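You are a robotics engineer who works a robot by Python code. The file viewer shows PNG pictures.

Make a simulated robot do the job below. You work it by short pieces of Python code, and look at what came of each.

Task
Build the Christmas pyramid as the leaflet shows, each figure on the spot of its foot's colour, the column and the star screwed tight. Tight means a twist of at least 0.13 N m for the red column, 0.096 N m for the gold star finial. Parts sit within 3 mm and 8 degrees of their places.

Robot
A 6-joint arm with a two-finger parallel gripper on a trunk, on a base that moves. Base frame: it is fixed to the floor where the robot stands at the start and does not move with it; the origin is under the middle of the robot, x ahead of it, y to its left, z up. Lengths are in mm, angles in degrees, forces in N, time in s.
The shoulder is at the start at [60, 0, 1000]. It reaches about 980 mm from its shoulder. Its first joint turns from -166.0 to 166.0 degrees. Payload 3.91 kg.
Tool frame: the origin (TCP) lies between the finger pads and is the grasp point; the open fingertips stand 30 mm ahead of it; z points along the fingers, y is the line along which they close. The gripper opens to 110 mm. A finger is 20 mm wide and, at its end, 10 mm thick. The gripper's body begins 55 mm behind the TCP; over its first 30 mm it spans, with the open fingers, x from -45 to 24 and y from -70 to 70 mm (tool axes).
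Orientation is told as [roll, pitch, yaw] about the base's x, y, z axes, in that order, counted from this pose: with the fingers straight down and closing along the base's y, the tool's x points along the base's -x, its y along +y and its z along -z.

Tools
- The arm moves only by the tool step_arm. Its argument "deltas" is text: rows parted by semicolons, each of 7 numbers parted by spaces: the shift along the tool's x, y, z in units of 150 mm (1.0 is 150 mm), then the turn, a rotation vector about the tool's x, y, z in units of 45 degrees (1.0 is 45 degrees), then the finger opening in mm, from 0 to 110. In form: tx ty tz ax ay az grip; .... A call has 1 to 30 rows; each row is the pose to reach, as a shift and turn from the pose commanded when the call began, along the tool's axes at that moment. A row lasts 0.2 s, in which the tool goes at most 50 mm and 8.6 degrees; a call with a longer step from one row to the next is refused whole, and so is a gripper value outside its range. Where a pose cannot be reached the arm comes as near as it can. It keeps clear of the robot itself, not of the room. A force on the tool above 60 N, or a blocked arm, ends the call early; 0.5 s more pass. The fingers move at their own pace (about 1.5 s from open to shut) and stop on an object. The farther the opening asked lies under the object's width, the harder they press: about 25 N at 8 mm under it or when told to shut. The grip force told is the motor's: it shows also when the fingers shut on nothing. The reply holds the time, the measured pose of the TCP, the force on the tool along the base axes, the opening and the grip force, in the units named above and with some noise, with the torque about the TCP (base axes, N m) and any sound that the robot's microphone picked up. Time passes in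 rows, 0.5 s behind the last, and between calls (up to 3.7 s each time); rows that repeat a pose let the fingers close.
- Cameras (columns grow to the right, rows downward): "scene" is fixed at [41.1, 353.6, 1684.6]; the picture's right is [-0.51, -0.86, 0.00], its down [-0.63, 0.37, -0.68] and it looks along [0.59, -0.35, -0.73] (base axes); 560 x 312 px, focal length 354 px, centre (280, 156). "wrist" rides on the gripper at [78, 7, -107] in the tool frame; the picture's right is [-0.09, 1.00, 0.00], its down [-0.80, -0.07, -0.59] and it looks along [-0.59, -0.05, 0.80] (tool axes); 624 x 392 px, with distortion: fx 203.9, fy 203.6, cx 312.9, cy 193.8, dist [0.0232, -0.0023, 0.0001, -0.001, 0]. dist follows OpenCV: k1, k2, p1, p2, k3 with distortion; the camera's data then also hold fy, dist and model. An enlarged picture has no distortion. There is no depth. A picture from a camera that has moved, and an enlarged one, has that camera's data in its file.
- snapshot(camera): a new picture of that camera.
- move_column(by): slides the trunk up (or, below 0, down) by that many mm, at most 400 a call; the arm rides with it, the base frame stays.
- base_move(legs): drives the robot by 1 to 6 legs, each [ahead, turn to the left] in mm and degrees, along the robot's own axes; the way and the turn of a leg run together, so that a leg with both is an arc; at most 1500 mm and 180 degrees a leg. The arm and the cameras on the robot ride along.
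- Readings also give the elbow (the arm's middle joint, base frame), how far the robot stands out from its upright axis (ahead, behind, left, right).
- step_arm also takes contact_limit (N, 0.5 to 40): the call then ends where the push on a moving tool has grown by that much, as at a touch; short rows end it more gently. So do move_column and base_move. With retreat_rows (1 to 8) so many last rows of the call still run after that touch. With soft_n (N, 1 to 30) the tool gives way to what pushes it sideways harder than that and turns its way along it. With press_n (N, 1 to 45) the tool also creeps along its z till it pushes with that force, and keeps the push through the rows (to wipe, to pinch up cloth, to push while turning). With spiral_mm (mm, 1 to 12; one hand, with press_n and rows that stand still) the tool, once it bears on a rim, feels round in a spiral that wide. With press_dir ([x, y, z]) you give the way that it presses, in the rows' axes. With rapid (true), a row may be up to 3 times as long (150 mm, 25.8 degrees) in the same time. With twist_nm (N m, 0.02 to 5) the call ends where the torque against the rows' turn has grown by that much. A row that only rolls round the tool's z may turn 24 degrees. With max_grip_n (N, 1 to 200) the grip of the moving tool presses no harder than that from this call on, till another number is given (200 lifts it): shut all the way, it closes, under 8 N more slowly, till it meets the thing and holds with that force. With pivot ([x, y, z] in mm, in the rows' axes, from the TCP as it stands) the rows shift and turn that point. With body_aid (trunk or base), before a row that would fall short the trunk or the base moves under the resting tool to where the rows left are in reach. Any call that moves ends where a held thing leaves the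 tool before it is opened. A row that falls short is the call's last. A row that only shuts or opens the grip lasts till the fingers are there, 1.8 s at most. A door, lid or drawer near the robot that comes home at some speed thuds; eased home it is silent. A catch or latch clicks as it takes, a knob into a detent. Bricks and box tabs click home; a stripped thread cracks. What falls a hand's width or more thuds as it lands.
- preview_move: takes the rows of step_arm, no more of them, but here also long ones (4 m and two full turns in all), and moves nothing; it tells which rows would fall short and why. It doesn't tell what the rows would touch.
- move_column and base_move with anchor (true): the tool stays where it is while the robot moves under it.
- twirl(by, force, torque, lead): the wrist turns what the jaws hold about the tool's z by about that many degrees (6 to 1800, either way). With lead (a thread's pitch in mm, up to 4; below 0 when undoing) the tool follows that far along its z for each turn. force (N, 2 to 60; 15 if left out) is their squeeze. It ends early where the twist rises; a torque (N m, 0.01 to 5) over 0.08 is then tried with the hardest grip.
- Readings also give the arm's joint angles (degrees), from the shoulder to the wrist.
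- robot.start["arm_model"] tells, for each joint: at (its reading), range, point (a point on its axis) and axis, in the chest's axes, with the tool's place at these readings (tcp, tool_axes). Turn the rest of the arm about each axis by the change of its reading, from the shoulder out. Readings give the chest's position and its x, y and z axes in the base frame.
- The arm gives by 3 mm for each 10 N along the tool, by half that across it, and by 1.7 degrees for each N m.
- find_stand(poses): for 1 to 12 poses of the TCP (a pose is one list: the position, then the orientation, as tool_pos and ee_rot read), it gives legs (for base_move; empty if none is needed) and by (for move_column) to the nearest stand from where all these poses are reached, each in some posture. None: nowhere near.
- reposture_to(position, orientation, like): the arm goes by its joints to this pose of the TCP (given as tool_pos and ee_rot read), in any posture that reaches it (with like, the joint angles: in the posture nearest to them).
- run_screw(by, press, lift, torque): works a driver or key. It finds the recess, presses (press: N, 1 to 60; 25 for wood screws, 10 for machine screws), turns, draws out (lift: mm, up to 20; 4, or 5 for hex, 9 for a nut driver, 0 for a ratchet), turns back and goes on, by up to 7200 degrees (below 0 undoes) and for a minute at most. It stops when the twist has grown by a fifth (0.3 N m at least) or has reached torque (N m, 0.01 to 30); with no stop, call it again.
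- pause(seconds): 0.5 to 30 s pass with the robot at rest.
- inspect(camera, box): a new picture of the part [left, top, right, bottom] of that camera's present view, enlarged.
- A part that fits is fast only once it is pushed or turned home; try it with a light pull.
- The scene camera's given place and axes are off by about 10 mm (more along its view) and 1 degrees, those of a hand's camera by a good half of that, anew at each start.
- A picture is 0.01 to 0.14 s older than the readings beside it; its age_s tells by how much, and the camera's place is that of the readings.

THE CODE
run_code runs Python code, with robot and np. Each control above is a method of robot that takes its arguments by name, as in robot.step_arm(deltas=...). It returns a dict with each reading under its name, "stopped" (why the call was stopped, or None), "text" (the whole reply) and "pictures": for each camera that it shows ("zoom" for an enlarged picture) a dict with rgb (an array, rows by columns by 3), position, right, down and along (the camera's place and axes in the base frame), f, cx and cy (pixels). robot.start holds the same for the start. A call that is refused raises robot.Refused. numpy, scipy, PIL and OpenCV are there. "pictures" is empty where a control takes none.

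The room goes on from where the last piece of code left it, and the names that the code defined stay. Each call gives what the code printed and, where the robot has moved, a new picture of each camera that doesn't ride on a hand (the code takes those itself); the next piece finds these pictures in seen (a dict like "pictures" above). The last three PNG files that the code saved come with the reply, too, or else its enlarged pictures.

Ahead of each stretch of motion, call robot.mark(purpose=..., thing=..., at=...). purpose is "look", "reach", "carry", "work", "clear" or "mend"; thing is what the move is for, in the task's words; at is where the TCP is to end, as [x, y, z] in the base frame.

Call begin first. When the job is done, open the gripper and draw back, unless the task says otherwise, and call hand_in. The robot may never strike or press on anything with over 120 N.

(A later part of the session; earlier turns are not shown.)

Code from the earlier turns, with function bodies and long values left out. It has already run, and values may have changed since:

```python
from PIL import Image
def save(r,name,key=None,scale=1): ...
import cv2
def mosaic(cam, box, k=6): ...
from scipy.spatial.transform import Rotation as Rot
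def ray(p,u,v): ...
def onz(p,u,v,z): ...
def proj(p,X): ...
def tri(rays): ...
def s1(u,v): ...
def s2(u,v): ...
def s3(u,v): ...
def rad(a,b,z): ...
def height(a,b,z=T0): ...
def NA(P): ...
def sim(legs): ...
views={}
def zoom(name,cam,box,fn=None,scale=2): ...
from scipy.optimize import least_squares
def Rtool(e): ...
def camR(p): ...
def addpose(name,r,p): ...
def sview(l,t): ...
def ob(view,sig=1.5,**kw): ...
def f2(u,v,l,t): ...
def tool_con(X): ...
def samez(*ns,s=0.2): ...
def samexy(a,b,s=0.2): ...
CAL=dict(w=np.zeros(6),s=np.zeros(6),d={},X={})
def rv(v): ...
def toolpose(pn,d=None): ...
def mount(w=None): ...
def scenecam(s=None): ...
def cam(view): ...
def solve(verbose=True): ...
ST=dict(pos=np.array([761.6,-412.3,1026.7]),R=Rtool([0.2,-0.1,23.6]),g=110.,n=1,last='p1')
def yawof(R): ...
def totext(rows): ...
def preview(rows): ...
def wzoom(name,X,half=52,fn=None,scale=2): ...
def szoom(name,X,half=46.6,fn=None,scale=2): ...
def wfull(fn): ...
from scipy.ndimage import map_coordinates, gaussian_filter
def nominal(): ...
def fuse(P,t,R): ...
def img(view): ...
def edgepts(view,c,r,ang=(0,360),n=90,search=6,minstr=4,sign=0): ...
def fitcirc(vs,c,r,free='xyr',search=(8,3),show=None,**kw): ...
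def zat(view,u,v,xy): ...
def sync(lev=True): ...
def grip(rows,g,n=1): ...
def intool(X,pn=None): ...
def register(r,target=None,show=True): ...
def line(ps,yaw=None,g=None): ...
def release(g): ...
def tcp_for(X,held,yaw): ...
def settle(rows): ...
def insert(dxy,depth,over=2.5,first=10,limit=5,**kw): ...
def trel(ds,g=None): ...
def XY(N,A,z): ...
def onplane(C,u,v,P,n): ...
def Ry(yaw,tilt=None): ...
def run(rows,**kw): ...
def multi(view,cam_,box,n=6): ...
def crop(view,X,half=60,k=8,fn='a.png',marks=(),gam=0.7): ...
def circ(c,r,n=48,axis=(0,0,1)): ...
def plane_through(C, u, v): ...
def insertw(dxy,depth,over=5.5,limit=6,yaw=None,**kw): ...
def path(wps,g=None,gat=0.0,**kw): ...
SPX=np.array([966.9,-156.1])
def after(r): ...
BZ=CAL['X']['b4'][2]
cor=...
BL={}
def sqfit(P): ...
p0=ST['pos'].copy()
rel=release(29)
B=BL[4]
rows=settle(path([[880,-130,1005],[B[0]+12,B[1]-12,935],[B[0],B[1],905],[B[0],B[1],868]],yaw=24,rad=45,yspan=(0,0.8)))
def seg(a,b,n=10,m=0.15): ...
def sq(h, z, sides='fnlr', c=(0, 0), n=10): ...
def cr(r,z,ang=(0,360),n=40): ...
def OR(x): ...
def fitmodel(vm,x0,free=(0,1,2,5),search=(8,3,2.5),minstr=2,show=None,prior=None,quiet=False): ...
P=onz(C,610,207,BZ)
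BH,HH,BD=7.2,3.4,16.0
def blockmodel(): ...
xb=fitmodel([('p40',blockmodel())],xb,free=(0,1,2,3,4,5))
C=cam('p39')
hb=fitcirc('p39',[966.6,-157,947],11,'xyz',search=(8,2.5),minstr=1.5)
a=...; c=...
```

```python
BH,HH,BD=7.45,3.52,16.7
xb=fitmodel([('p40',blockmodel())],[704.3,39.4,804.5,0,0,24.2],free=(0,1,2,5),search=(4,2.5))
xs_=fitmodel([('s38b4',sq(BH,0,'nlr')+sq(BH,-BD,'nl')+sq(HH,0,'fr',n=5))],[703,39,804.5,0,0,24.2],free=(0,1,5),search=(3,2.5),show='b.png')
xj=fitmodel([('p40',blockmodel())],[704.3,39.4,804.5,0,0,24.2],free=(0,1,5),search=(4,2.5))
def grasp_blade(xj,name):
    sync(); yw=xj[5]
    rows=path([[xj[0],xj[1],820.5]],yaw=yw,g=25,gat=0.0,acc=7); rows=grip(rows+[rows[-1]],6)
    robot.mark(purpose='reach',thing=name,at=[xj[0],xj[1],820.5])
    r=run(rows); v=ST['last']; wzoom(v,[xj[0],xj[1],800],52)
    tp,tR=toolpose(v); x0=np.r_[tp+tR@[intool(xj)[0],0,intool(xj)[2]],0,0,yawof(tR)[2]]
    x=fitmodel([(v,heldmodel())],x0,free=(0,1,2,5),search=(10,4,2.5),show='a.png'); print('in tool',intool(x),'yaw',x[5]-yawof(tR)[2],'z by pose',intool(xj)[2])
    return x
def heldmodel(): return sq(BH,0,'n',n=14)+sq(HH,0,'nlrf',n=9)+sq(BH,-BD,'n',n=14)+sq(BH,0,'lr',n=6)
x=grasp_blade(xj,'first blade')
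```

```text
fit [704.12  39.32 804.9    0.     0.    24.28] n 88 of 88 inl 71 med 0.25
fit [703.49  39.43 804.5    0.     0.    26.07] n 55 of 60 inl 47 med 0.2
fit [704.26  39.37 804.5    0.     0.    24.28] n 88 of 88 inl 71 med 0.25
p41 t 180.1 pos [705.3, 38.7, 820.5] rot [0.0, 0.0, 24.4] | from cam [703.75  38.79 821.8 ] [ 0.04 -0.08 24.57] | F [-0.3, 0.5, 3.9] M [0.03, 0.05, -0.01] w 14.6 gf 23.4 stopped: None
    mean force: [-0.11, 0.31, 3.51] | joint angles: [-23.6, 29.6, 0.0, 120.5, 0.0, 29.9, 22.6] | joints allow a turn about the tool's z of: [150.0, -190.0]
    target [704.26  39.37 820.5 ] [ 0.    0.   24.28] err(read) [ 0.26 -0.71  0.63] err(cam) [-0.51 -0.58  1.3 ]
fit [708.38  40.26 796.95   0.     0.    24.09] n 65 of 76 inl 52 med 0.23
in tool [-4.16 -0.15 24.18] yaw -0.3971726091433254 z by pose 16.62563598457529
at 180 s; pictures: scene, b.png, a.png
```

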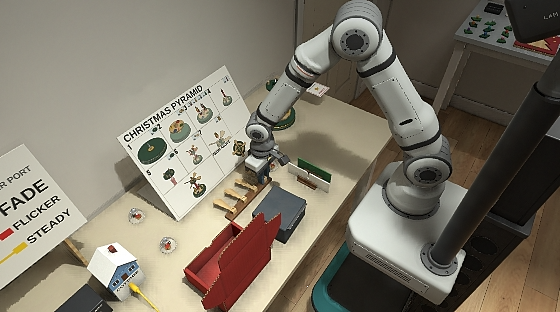

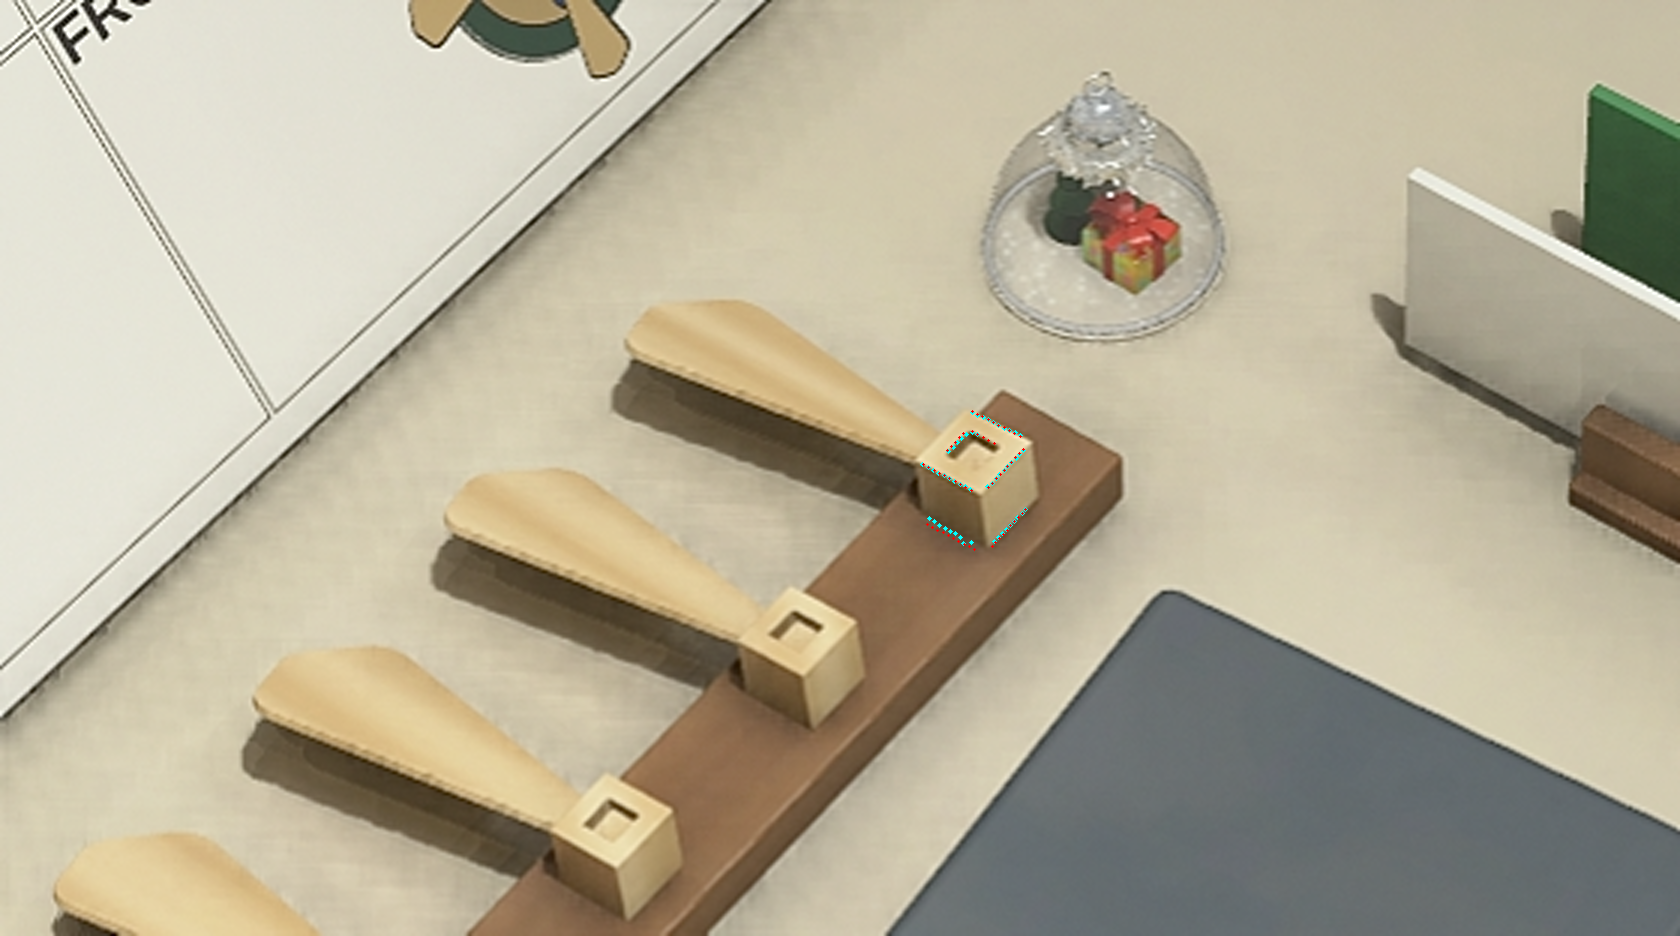

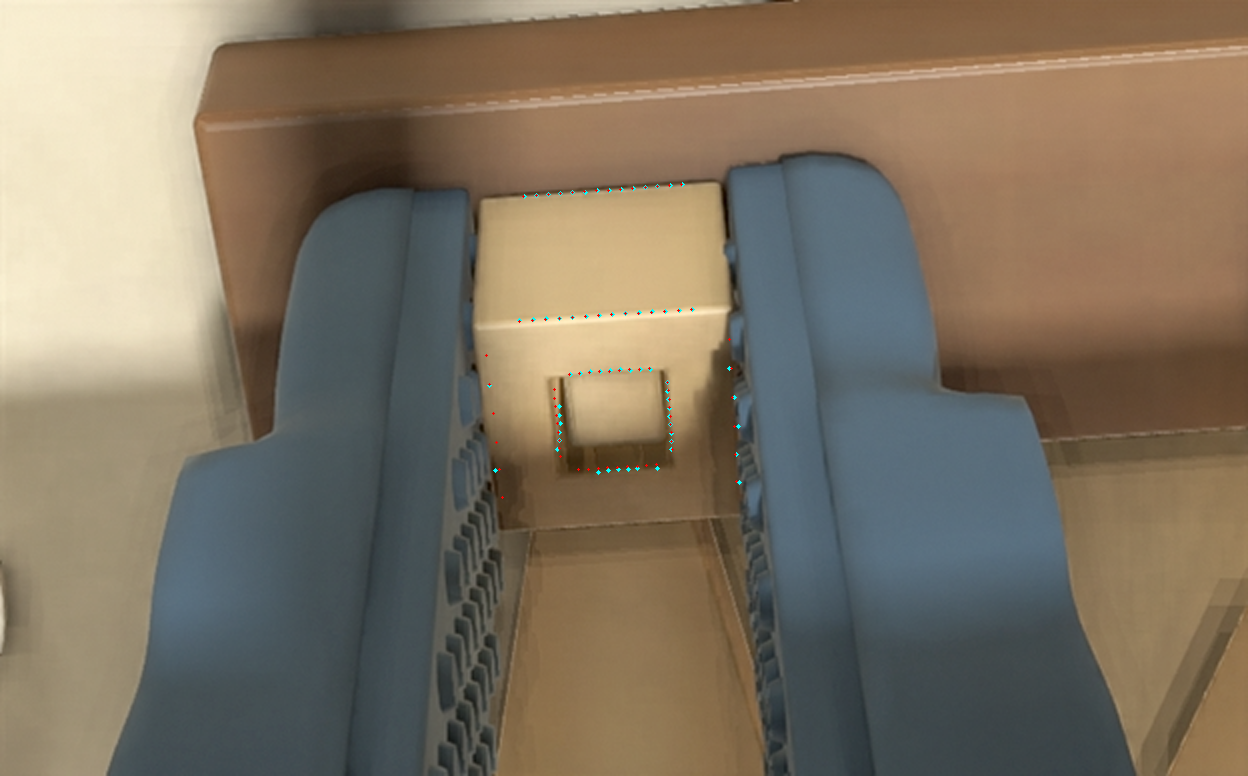

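```python
print(views['p41']['f'])
C=cam('p41')
for z in (803.5,804.5,805.5):
    a=[onz(C,*p,z) for p in [(474,329),(733,308),(742,518),(503,530)]]; h_=[onz(C,*p,z) for p in [(547,379),(668,371),(673,466),(557,473)]]
    c,an,w_=sqfit(h_); print(z,'hole',intool(c),an,w_,'near width',np.linalg.norm(a[0]-a[1]),'length',np.linalg.norm((a[0]+a[1]-a[2]-a[3])/2))
    t=np.array([np.cos(np.radians(24.3)),np.sin(np.radians(24.3)),0]); hw=np.linalg.norm(a[0]-a[1])/2
    b0=onplane(C,481,198,c-t*hw,t); b1=onplane(C,721,181,c-t*hw,t); print('    bottom',b0[2]-z,b1[2]-z,np.linalg.norm(b0-b1))
C=cam('p40')
for z in (803.5,804.5,805.5):
    a=[onz(C,*p,z) for p in [(508,216),(711,199),(723,377),(529,393)]]; h_=[onz(C,*p,z) for p in [(566,259),(662,251),(668,338),(574,345)]]
    c,an,w_=sqfit(h_); hw=np.linalg.norm(a[0]-a[1])/2; b0=onplane(C,512,128,c-t*hw,t); b1=onplane(C,702,113,c-t*hw,t); print(z,w_,2*hw,b0[2]-z,b1[2]-z,np.linalg.norm(b0-b1))
print(tri([ray(cam('p40'),617.5,298.3),ray(cam('s38b4'),973,450)]),tri([ray(cam('p41'),611.6,423.5),ray(cam('s38b4'),973,450)]))
f=crop('p41',[704,39,800],half=110,k=5,fn='a.png',gam=1.0)
```

```text
1213.1
803.5 hole [-0.29 -0.09 17.63] 23.91478347611853 6.808703193113845 near width 14.934638791008634 length 14.338069534922669
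    bottom -15.646375082214831 -15.517576384554559 15.05377686095821
804.5 hole [ 0.33 -0.05 16.63] 23.91478347611877 6.752977808707207 near width 14.812407220032675 length 14.2207205458685
    bottom -15.518318352277447 -15.390573799104686 14.93057021226819
805.5 hole [ 0.95 -0.02 15.62] 23.914783476118316 6.697252424300558 near width 14.690175649056753 length 14.103371556814235
    bottom -15.390261622339494 -15.263571213654359 14.807363563578203
803.5 7.071202766716037 14.938287266923211 -17.337653173179206 -16.94914576781298 15.06888605306074
804.5 7.029588136404203 14.850374174537937 -17.235619608158117 -16.849398601949247 14.980204375700087
805.5 6.987973506092377 14.762461082152713 -17.133586043136688 -16.749651436085287 14.891522698339466
(array([704.  ,  39.23, 804.28]), [0.33, 0.33]) (array([704.77,  38.73, 803.18]), [0.25, 0.25])
at 180 s; pictures: a.png
```

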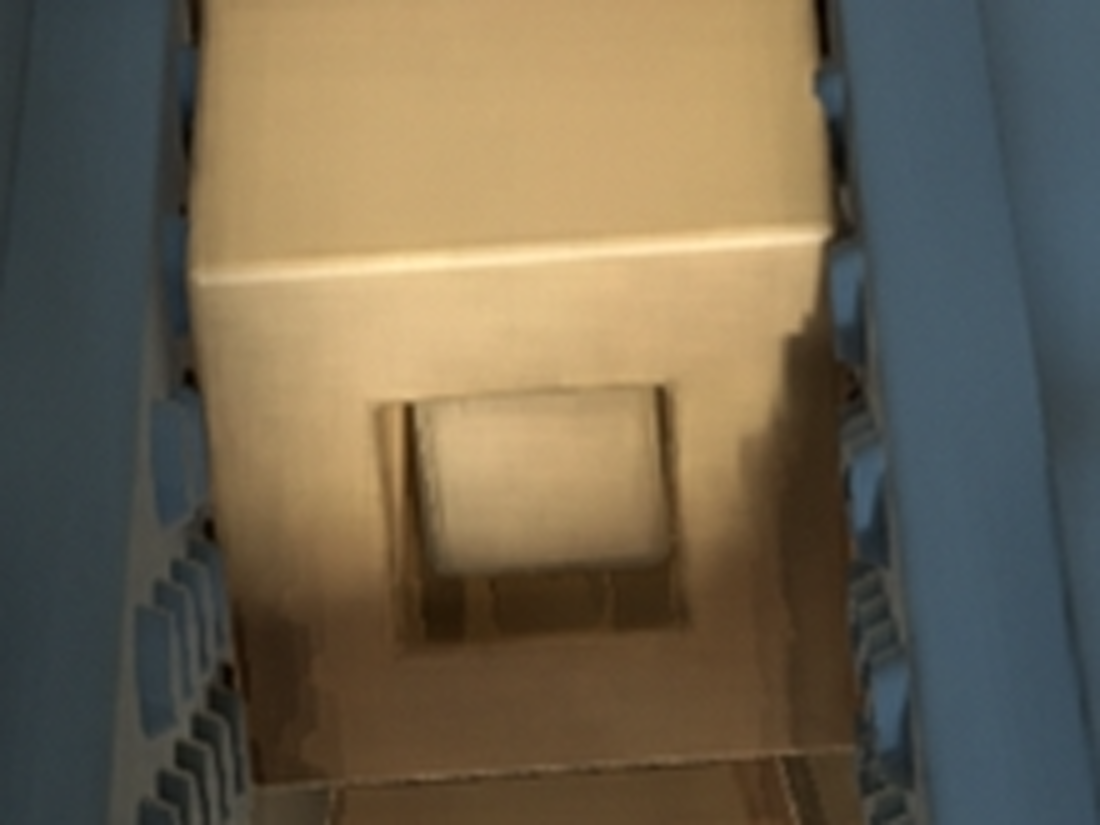

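```python
BH,HH,BD=7.45,3.4,15.6
HP=dict(pr=25.4,ph=3.0,pz=-2.9,dz=-16.8,dr=35.0)
def hubmodel(view,x,skip=(),P=HP):
    """silhouette edges of the hub as seen from this view; frame origin at the boss top, peg 0 on +x"""
    c=OR(x).T@(cam(view)['position']-x[:3]); az=np.degrees(np.arctan2(c[1],c[0]))
    M=cr(11,0,(az+70,az+290),36)+cr(4.92,0,(az-80,az+80),16)+cr(P['dr'],P['dz'],(az+75,az+285),60)
    for k in range(4):
        if k in skip: continue
        Rz=Rot.from_euler('z',90*k,degrees=True).as_matrix(); cc=Rz.T@c-[P['pr'],0,0]; h=P['ph']; L=[]
        vis={'f':cc[0]>h,'n':cc[0]<-h,'l':cc[1]>h,'r':cc[1]<-h}
        for s_,v in vis.items(): L+=sq(h-(0 if v else 0.12),P['dz'] if v else P['pz']-0.12,s_,c=(P['pr'],0),n=5)
        for (a,b),(sx,sy) in {('f','l'):(1,1),('f','r'):(1,-1),('n','l'):(-1,1),('n','r'):(-1,-1)}.items():
            if vis[a]!=vis[b]: L+=seg([P['pr']+sx*(h-.12),sy*(h-.12),P['dz']],[P['pr']+sx*(h-.12),sy*(h-.12),P['pz']],n=6)
        M+=[(Rz@p,Rz@t) for p,t in L]
    return M
x0=np.array([967.14,-157.09,947.39,0,0,52.1])
xh=fitmodel([('p39',hubmodel('p39',x0))],x0,free=range(6),search=(5,2.5),show='a.png')
x35=np.array([794.03,-406.28,801.8,0,0,48.5]); x35=fitmodel([('p35',hubmodel('p35',x35))],x35,free=range(6),search=(5,2.5))
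for key,vals in dict(pr=(25.2,25.4,25.5,25.6),ph=(2.8,2.9,3.0),dz=(-16.5,-17,-17.3),pz=(-2.6,-3,-3.3),dr=(34.8,35,35.2)).items():
    for v in vals:
        print(key,v,end=' '); fitmodel([('p39',hubmodel('p39',xh,P={**HP,key:v}))],xh,free=range(6),search=(2.5,))
```

```text
fit [ 967.03 -157.11  947.49    0.4     0.13   52.19] n 188 of 240 inl 148 med 0.31
fit [ 793.95 -406.29  801.81    0.34    0.09   48.42] n 219 of 240 inl 168 med 0.34
pr 25.2 fit [ 966.75 -157.13  948.11    0.65    0.08   52.25] n 161 of 240 inl 121 med 0.37
pr 25.4 fit [ 967.03 -157.11  947.5     0.41    0.13   52.2 ] n 183 of 240 inl 144 med 0.32
pr 25.5 fit [ 967.19 -157.1   947.19    0.33    0.09   52.16] n 192 of 240 inl 153 med 0.35
pr 25.6 fit [ 967.34 -157.08  946.92    0.3     0.06   52.21] n 196 of 240 inl 170 med 0.42
ph 2.8 fit [ 967.14 -157.09  947.43    0.46    0.3    52.14] n 195 of 240 inl 161 med 0.31
ph 2.9 fit [ 966.89 -157.11  947.91    0.57    0.18   52.21] n 195 of 240 inl 171 med 0.31
ph 3.0 fit [ 967.03 -157.11  947.5     0.41    0.13   52.2 ] n 183 of 240 inl 144 med 0.32
dz -16.5 fit [ 966.98 -157.13  947.67    0.79    0.03   52.34] n 198 of 240 inl 150 med 0.36
dz -17 fit [ 967.   -157.11  947.57    0.27    0.03   52.16] n 184 of 240 inl 141 med 0.27
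dz -17.3 fit [ 966.93 -157.11  947.68    0.07   -0.11   52.15] n 173 of 240 inl 141 med 0.24
pz -2.6 fit [ 967.05 -157.11  947.5     0.45    0.15   52.5 ] n 183 of 240 inl 146 med 0.32
pz -3 fit [ 967.04 -157.11  947.51    0.41    0.16   52.19] n 181 of 240 inl 147 med 0.29
pz -3.3 fit [ 967.03 -157.09  947.55    0.43    0.19   52.4 ] n 182 of 240 inl 151 med 0.32
dr 34.8 fit [ 966.86 -157.11  947.87    0.23    0.     52.22] n 185 of 240 inl 151 med 0.22
dr 35 fit [ 967.03 -157.11  947.5     0.41    0.13   52.2 ] n 183 of 240 inl 144 med 0.32
dr 35.2 fit [ 966.97 -157.13  947.66    0.94   -0.06   52.4 ] n 182 of 240 inl 133 med 0.41
at 180 s; pictures: a.png
```

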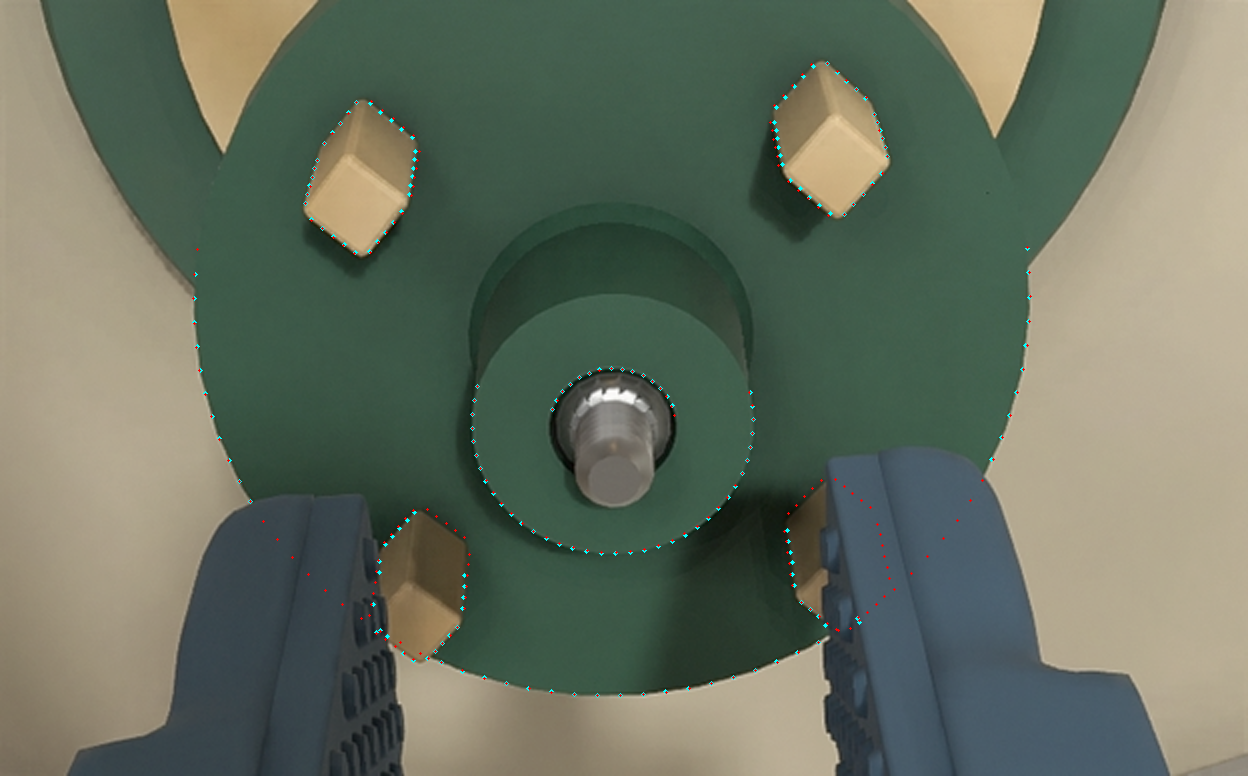

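```python
HP.update(pr=25.5,ph=2.92,dz=-17.0,pz=-3.0,dr=34.93)
HUB=np.array([966.9,-156.1,947.4]); HYAW=52.2
def carry_blade(held,pegdir,name,yw=None):
    yw=pegdir if yw is None else yw
    peg=HUB+25.5*np.array([np.cos(np.radians(pegdir)),np.sin(np.radians(pegdir)),0])+[0,0,-3]
    hov=tcp_for(peg+[0,0,9],held,yw); g0=ST['pos'].copy()
    mid=XY(705,-420,1020)
    rows=settle(path([g0+[0,0,105],mid,hov+[0,0,42],hov],yaw=yw,rad=45,acc=10,yspan=(0.14,0.88),wmax=8.0))
    print(len(rows),[np.r_[np.round(NA(r_[0])),round(yawof(r_[1])[2])] for r_ in rows])
    robot.mark(purpose='carry',thing=name,at=list(hov-[0,0,23]))
    r=run(rows); v=ST['last']
    wzoom(v,peg+[0,0,4]+0.35*(HUB-peg),72); szoom('s'+v,peg,fn='b.png'); wzoom(v+'b',peg+[0,0,14],52)
    return v,peg
held=np.array([0.1,-0.06,32.6]); ST['pos']=np.array([704.4,39.1,820.3])
v,peg=carry_blade(held,HYAW,'first blade')
x0=np.r_[HUB,0,0,HYAW]
xh=fitmodel([(v,hubmodel(v,x0))],x0,free=(0,1,2,5),search=(12,6,2.5),show='a.png')
tp,tR=toolpose(v)
xk=fitmodel([(v+'b',heldmodel())],np.r_[tp+tR@[0.1,-0.06,17.0],0,0,yawof(tR)[2]],free=(0,1,5),search=(6,2.5),show='c.png'); print(intool(xk))
```

```text
17 [array([ 660., -250.,  825.,   24.]), array([ 660., -250.,  840.,   24.]), array([ 660., -250.,  865.,   24.]), array([ 660., -252.,  899.,   25.]), array([ 666., -271.,  935.,   28.]), array([ 675., -305.,  956.,   31.]), array([ 684., -341.,  976.,   35.]), array([ 693., -376.,  996.,   38.]), array([ 708., -411., 1013.,   41.]), array([ 734., -441., 1022.,   44.]), array([ 768., -466., 1024.,   47.]), array([ 801., -491., 1026.,   51.]), array([ 829., -511., 1023.,   52.]), array([ 842., -521., 1006.,   52.]), array([ 843., -522.,  991.,   52.]), array([ 843., -522.,  986.,   52.]), array([ 843., -522.,  986.,   52.])]
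p42 t 183.8 pos [981.7, -134.2, 986.4] rot [-0.4, 0.0, 52.1] | from cam [ 980.17 -133.94  984.66] [-0.43 -0.   52.21] | F [0.6, -0.6, -0.4] M [0.02, 0.03, -0.03] w 14.6 gf 23.7 stopped: None
    joint angles: [8.5, 33.1, 0.0, 82.1, -0.4, 64.6, -37.0] | joints allow a turn about the tool's z of: [210.0, -130.0]
    target [ 982.54 -135.84  986.  ] [ 0.   0.  52.2] err(read) [-1.59  1.75 -0.47] err(cam) [-2.38  1.89 -1.34]
fit [ 966.78 -155.59  947.77    0.      0.     52.07] n 172 of 240 inl 164 med 0.22
fit [ 981.14 -134.15  968.53    0.      0.     52.06] n 69 of 76 inl 53 med 0.37
[-0.07 -0.07 17.  ]
at 184 s; pictures: scene, b.png, a.png, c.png
```

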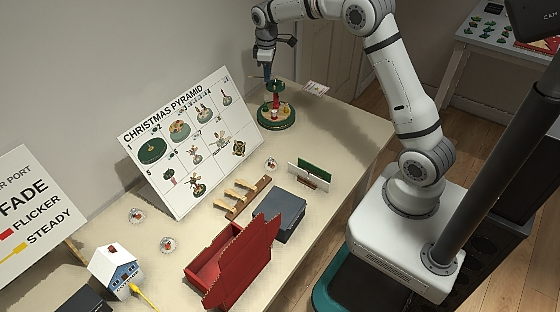

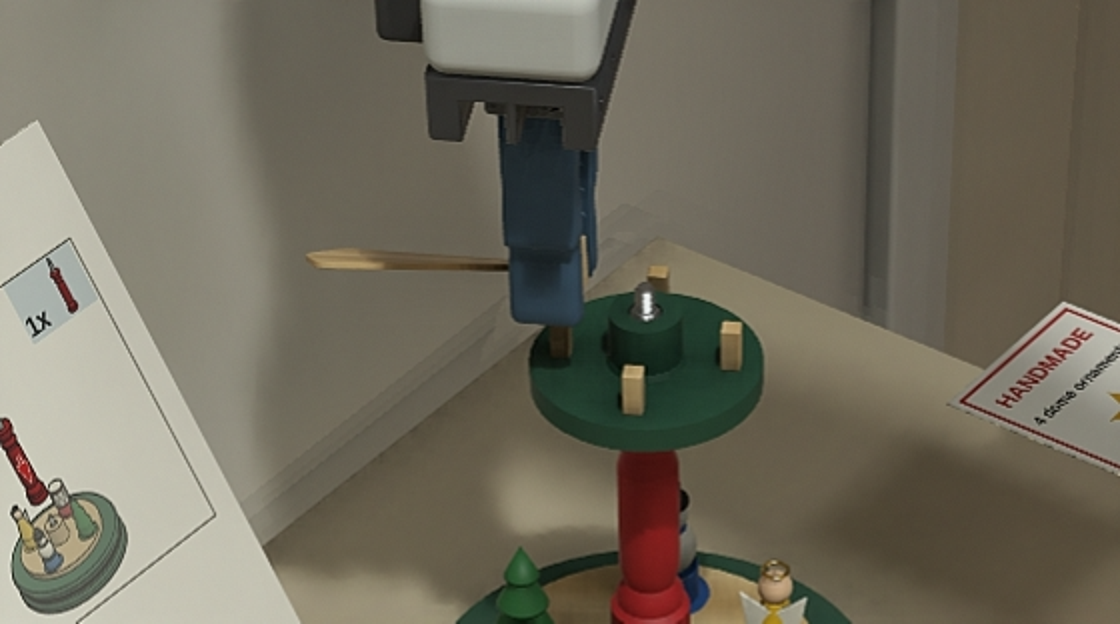

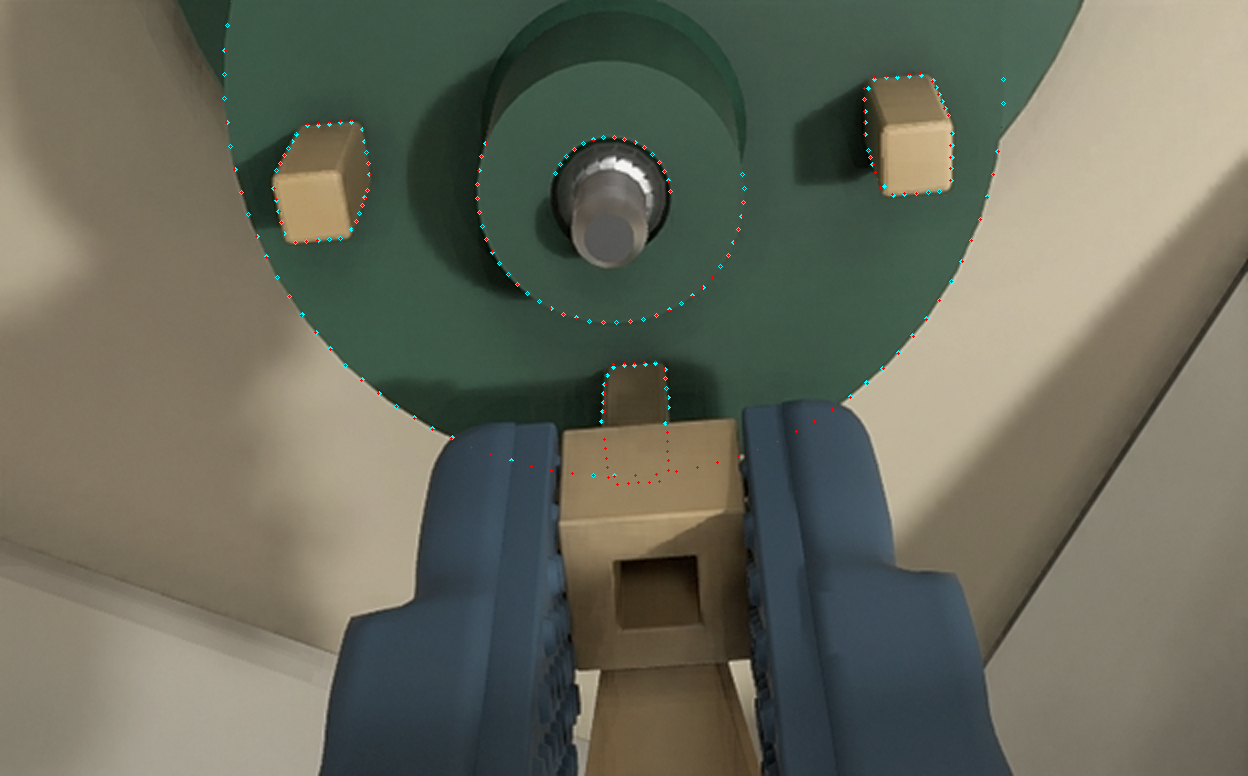

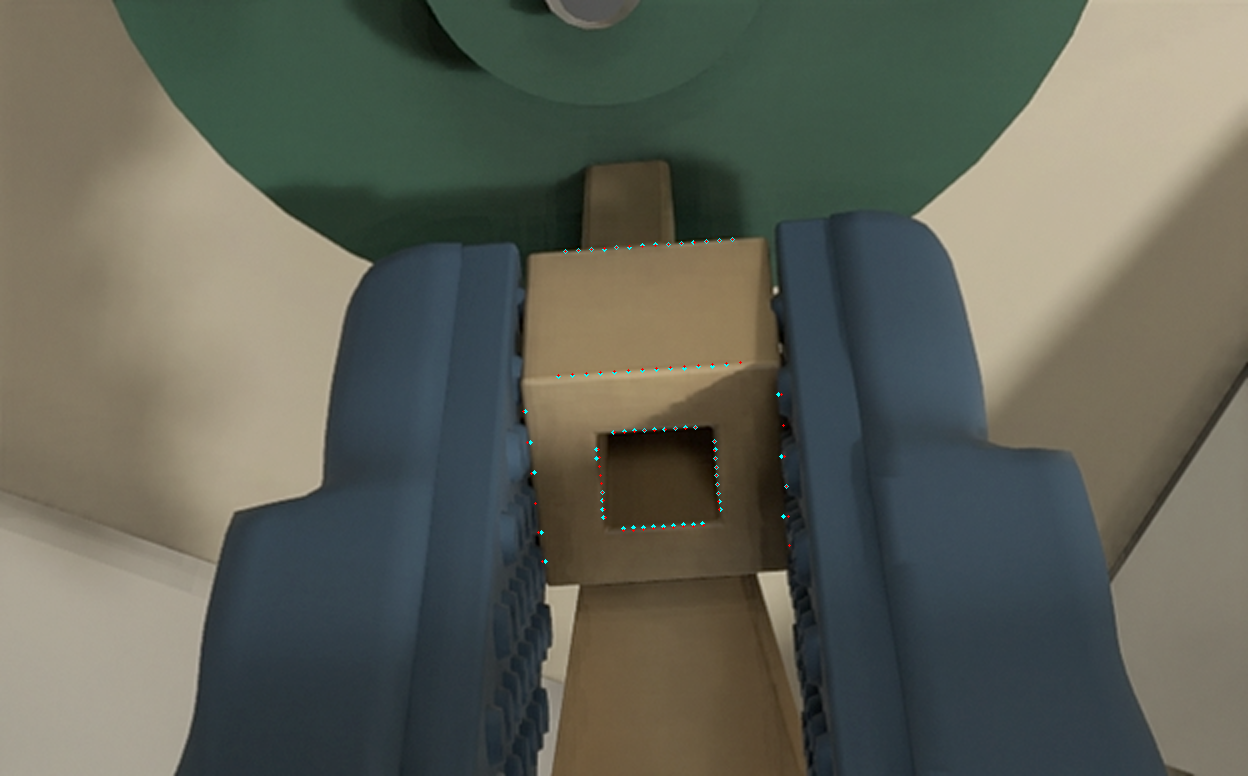

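```python
def pegof(xh,k): return xh[:3]+OR(xh)@(Rot.from_euler('z',90*k,degrees=True).apply([25.5,0,-3.0]))
def seat_blade(xh,k,xk,name,dyaw=0,limit=4,bias=(0,0)):
    tp,tR=toolpose(ST['last']); bot=xk[:3]+tR@[0,0,BD]; pg=pegof(xh,k); d=pg-bot+tR@[bias[0],bias[1],0]; gap=-d[2]; print('d',d,'in tool',tR.T@d)
    ST['pos']=tp.copy(); ST['R']=Ry(ST['yaw']); yw=ST['yaw']+dyaw; ST['yaw_next']=yw
    zs=[1.5,3,gap-3,gap-1.5,gap,gap+1.5,gap+4,gap+7,gap+10,gap+12.5]+list(gap+np.arange(13.5,19,1.0))
    rows=[(tp+[d[0],d[1],-z],Ry(yw),ST['g']) for z in zs]
    robot.mark(purpose='carry',thing=name,at=list(tp+[d[0],d[1],-gap-14]))
    r=run(rows,contact_limit=limit); print('down',tp[2]-toolpose(ST['last'])[0][2],'gap',gap,'seat',gap+14)
    v=ST['last']; wzoom(v,pg+0.35*(HUB-pg),72); szoom('s'+v,pg,fn='b.png')
    x=fitmodel([(v,hubmodel(v,xh,skip=(k,)))],xh,free=range(6),search=(12,6,2.5),show='a.png')
    print('peg top in tool',intool(pegof(x,k)))
    return x
xh2=seat_blade(xh,0,xk,'first blade')
```

```text
d [ 1.22 -1.25 -8.16] in tool [ 0.24 -1.68  8.17]
p43 t 185.9 pos [982.4, -137.5, 976.2] rot [-0.4, 0.0, 52.1] | from cam [ 981.05 -135.99  975.43] [-0.29 -0.07 52.2 ] | F [-0.3, 0.1, 1.4] M [-0.01, 0.02, 0.03] w 14.6 gf 23.3 stopped: stopped in row 8: the force on the tool changed by as much as was asked; the commanded pose now lies on the row's line, as far along as the tool got
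    joint angles: [8.8, 33.8, 0.0, 82.6, -0.4, 63.5, -37.3] | joints allow a turn about the tool's z of: [210.0, -130.0] | stopped in row 8: the force on the tool changed by as much as was asked; the commanded pose now lies on the row's line, as far along as the tool got
down 9.730874361396445 gap 8.162081464100652 seat 22.162081464100652
fit [ 966.56 -154.88  947.96    0.1     2.7    51.54] n 152 of 208 inl 140 med 0.21
peg top in tool [-1.71  0.86 32.03]
at 186 s; pictures: scene, b.png, a.png
```

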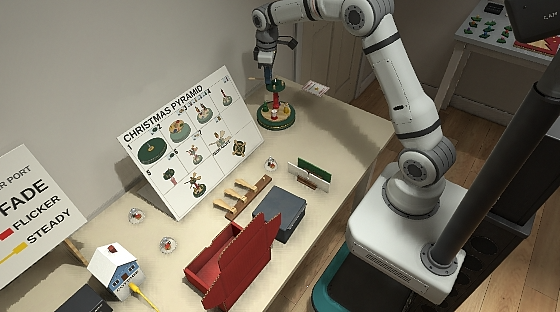

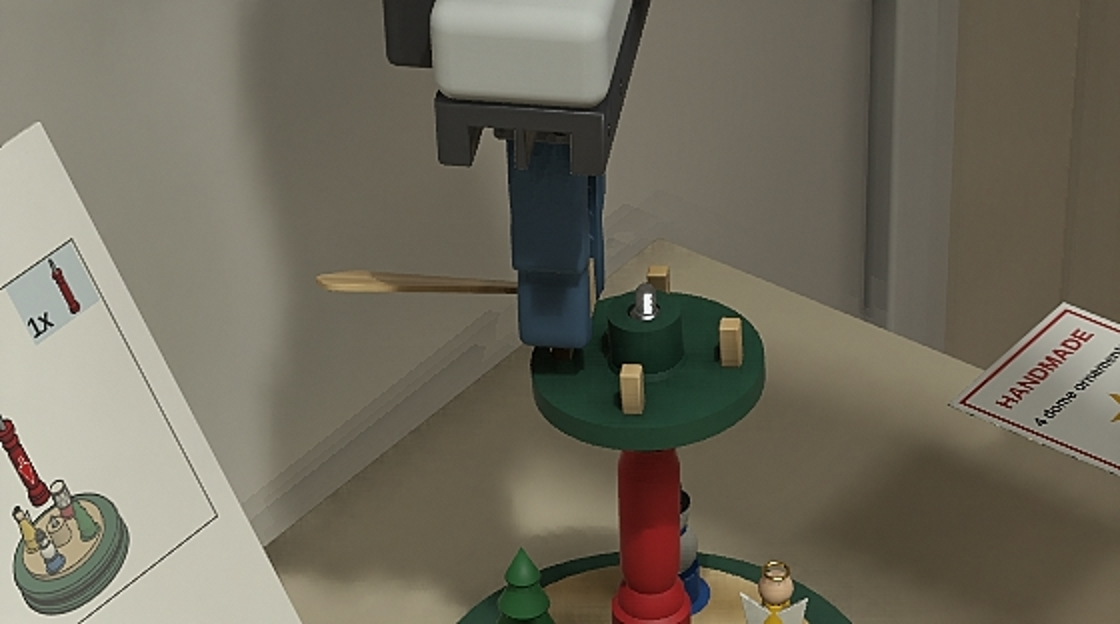

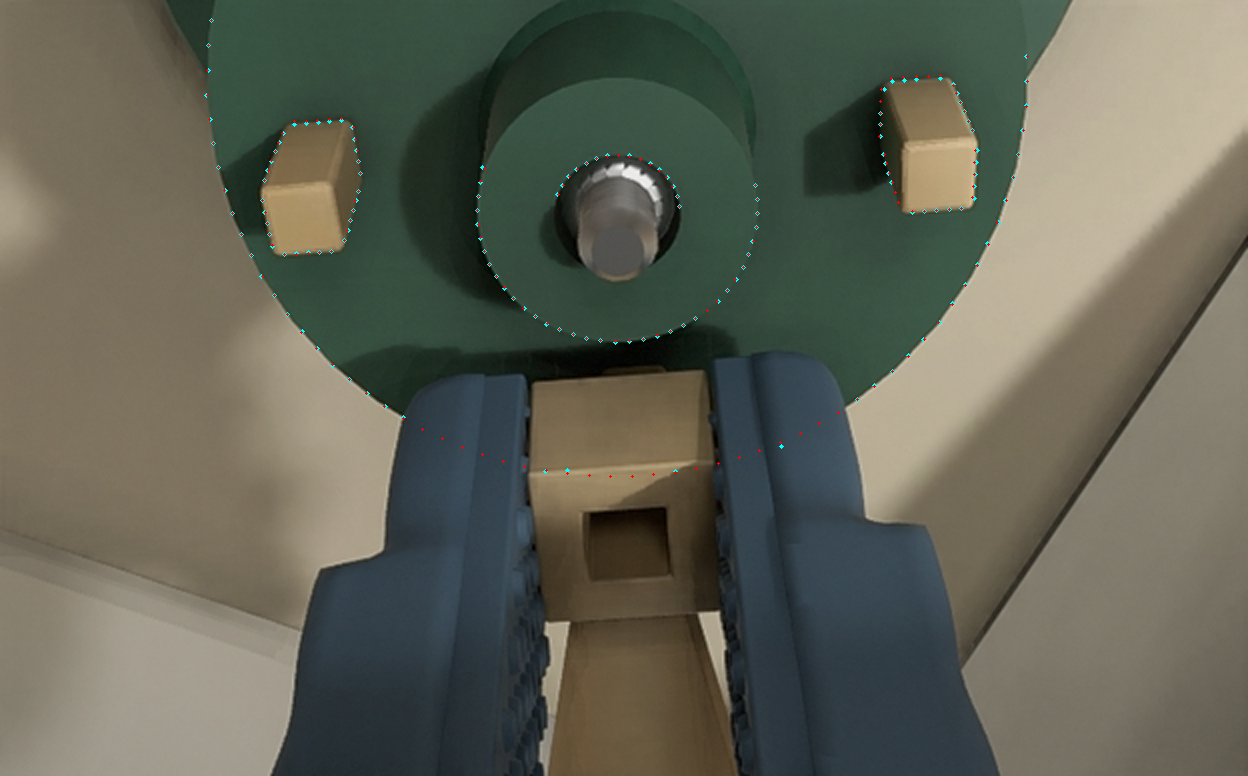

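```python
def measure(k,xh0,zin,show=True):
    v=ST['last']; pg=pegof(xh0,k); wzoom(v,pg+0.35*(HUB-pg),72); wzoom(v+'b',pg+[0,0,14],52)
    x=fitmodel([(v,hubmodel(v,xh0,skip=SKIP+(k,)))],xh0,free=range(6),search=(12,6,2.5),show='a.png' if show else None,prior={3:(0,2),4:(0,2)})
    tp,tR=toolpose(v)
    xk=fitmodel([(v+'b',heldmodel())],np.r_[tp+tR@zin,0,0,yawof(tR)[2]],free=(0,1,5),search=(6,2.5),quiet=True)
    d=pegof(x,k)-(xk[:3]+tR@[0,0,BD]); print('block',intool(xk),'offset in tool',tR.T@d,'dyaw',(x[5]+90*k-xk[5]+180)%360-180)
    return x,xk,d
SKIP=()
tp,tR=toolpose('p43'); ST['pos']=tp.copy(); ST['R']=Ry(ST['yaw']); ST['yaw_next']=ST['yaw']
sh=tR@[-1.25,0.9,0]; sh[2]=0
robot.mark(purpose='mend',thing='first blade',at=list(tp+sh+[0,0,3.5]))
r=run([(tp+[0,0,3.5],Ry(ST['yaw']),ST['g'])]+[(tp+sh+[0,0,3.5],Ry(ST['yaw']),ST['g'])]*2)
xh,xk,d=measure(0,np.r_[xh[:3],0,0,51.6],np.array([-0.07,-0.07,17.0]))
```

```text
p44 t 186.6 pos [982.9, -136.1, 979.4] rot [-0.5, 0.2, 52.1] | from cam [ 981.04 -134.45  978.65] [-0.25 -0.01 52.18] | F [0.2, -0.2, 0.4] M [-0.04, 0.03, -0.03] w 14.6 gf 24.2 stopped: None
    joint angles: [8.6, 33.5, 0.0, 82.3, -0.4, 63.9, -37.1] | joints allow a turn about the tool's z of: [210.0, -130.0]
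    target [ 981.83 -135.28  979.3 ] [ 0.   0.  52.2] err(read) [ 0.2  -0.16 -0.34] err(cam) [-0.79  0.84 -0.65]
fit [ 966.61 -156.31  947.15    0.04    0.2    51.54] n 153 of 208 inl 148 med 0.19
block [-0.07 -0.08 17.  ] offset in tool [ 0.46 -0.59  2.3 ] dyaw -0.6079602181487758
at 187 s; pictures: scene, a.png
```

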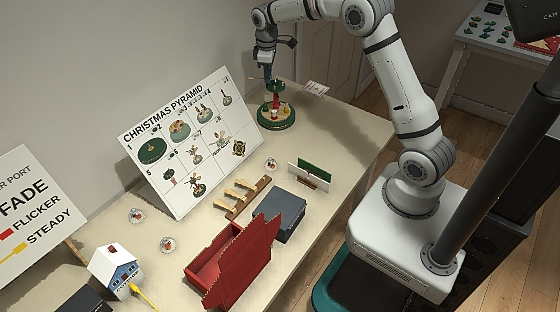

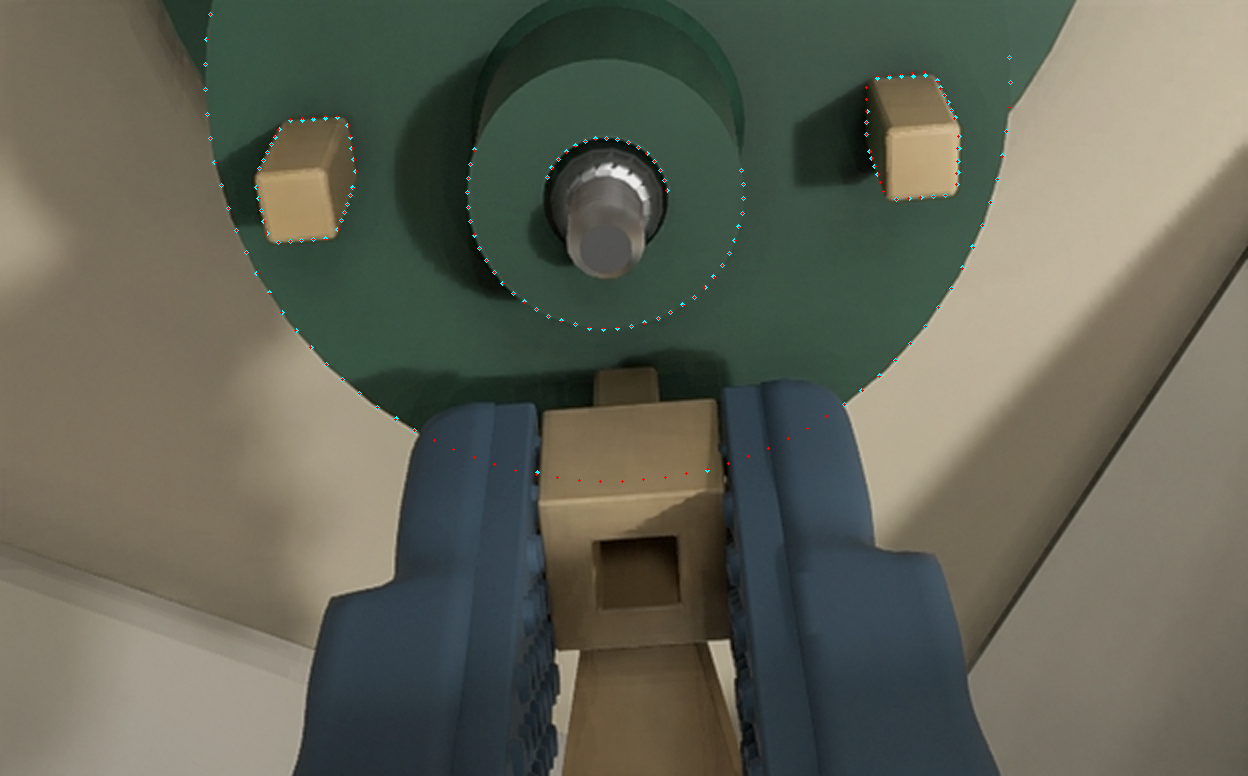

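```python
def down(d,gap,name,k,xh,dyaw=0,limit=4):
    tp,tR=toolpose(ST['last']); ST['pos']=tp.copy(); ST['R']=Ry(ST['yaw']); yw=ST['yaw']+dyaw; ST['yaw_next']=yw
    zs=[z for z in [gap-4.5,gap-3,gap-1.5,gap] if z>0.3]+[gap+1.5,gap+3.5,gap+6.5,gap+9.5,gap+12.5]+list(gap+np.arange(13.7,20,1.0))
    rows=[(tp+[d[0],d[1],-z],Ry(yw),ST['g']) for z in zs]
    robot.mark(purpose='carry',thing=name,at=list(tp+[d[0],d[1],-gap-14]))
    r=run(rows,contact_limit=limit); print('down',tp[2]-toolpose(ST['last'])[0][2],'gap',gap,'seat',gap+14)
    v=ST['last']; pg=pegof(xh,k); wzoom(v,pg+0.35*(HUB-pg),72); szoom('s'+v,pg,fn='b.png')
    x=fitmodel([(v,hubmodel(v,xh,skip=SKIP+(k,)))],xh,free=range(6),search=(12,6,2.5),show='a.png',prior={3:(0,3),4:(0,3)})
    print('peg top in tool',intool(pegof(x,k)))
    return x
xh2=down(d*0.5,-d[2],'first blade',0,xh,dyaw=-0.4)
```

```text
p45 t 189.3 pos [982.5, -134.8, 962.0] rot [-0.4, 0.1, 51.6] | from cam [ 982.32 -136.19  962.65] [-0.34  0.07 51.63] | F [0.2, 0.3, 1.2] M [-0.01, 0.01, 0.03] w 14.6 gf 23.1 stopped: stopped in row 11: the force on the tool changed by as much as was asked; the commanded pose now lies on the row's line, as far along as the tool got
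    joint angles: [8.5, 34.5, 0.0, 83.4, -0.4, 61.9, -36.6] | joints allow a turn about the tool's z of: [210.0, -130.0] | stopped in row 11: the force on the tool changed by as much as was asked; the commanded pose now lies on the row's line, as far along as the tool got
down 16.643807493179224 gap 2.2956747534987016 seat 16.2956747534987
fit [ 967.42 -155.88  947.71   -0.23    2.12   53.45] n 156 of 208 inl 141 med 0.22
peg top in tool [-0.11  0.05 18.55]
at 189 s; pictures: scene, b.png, a.png
```

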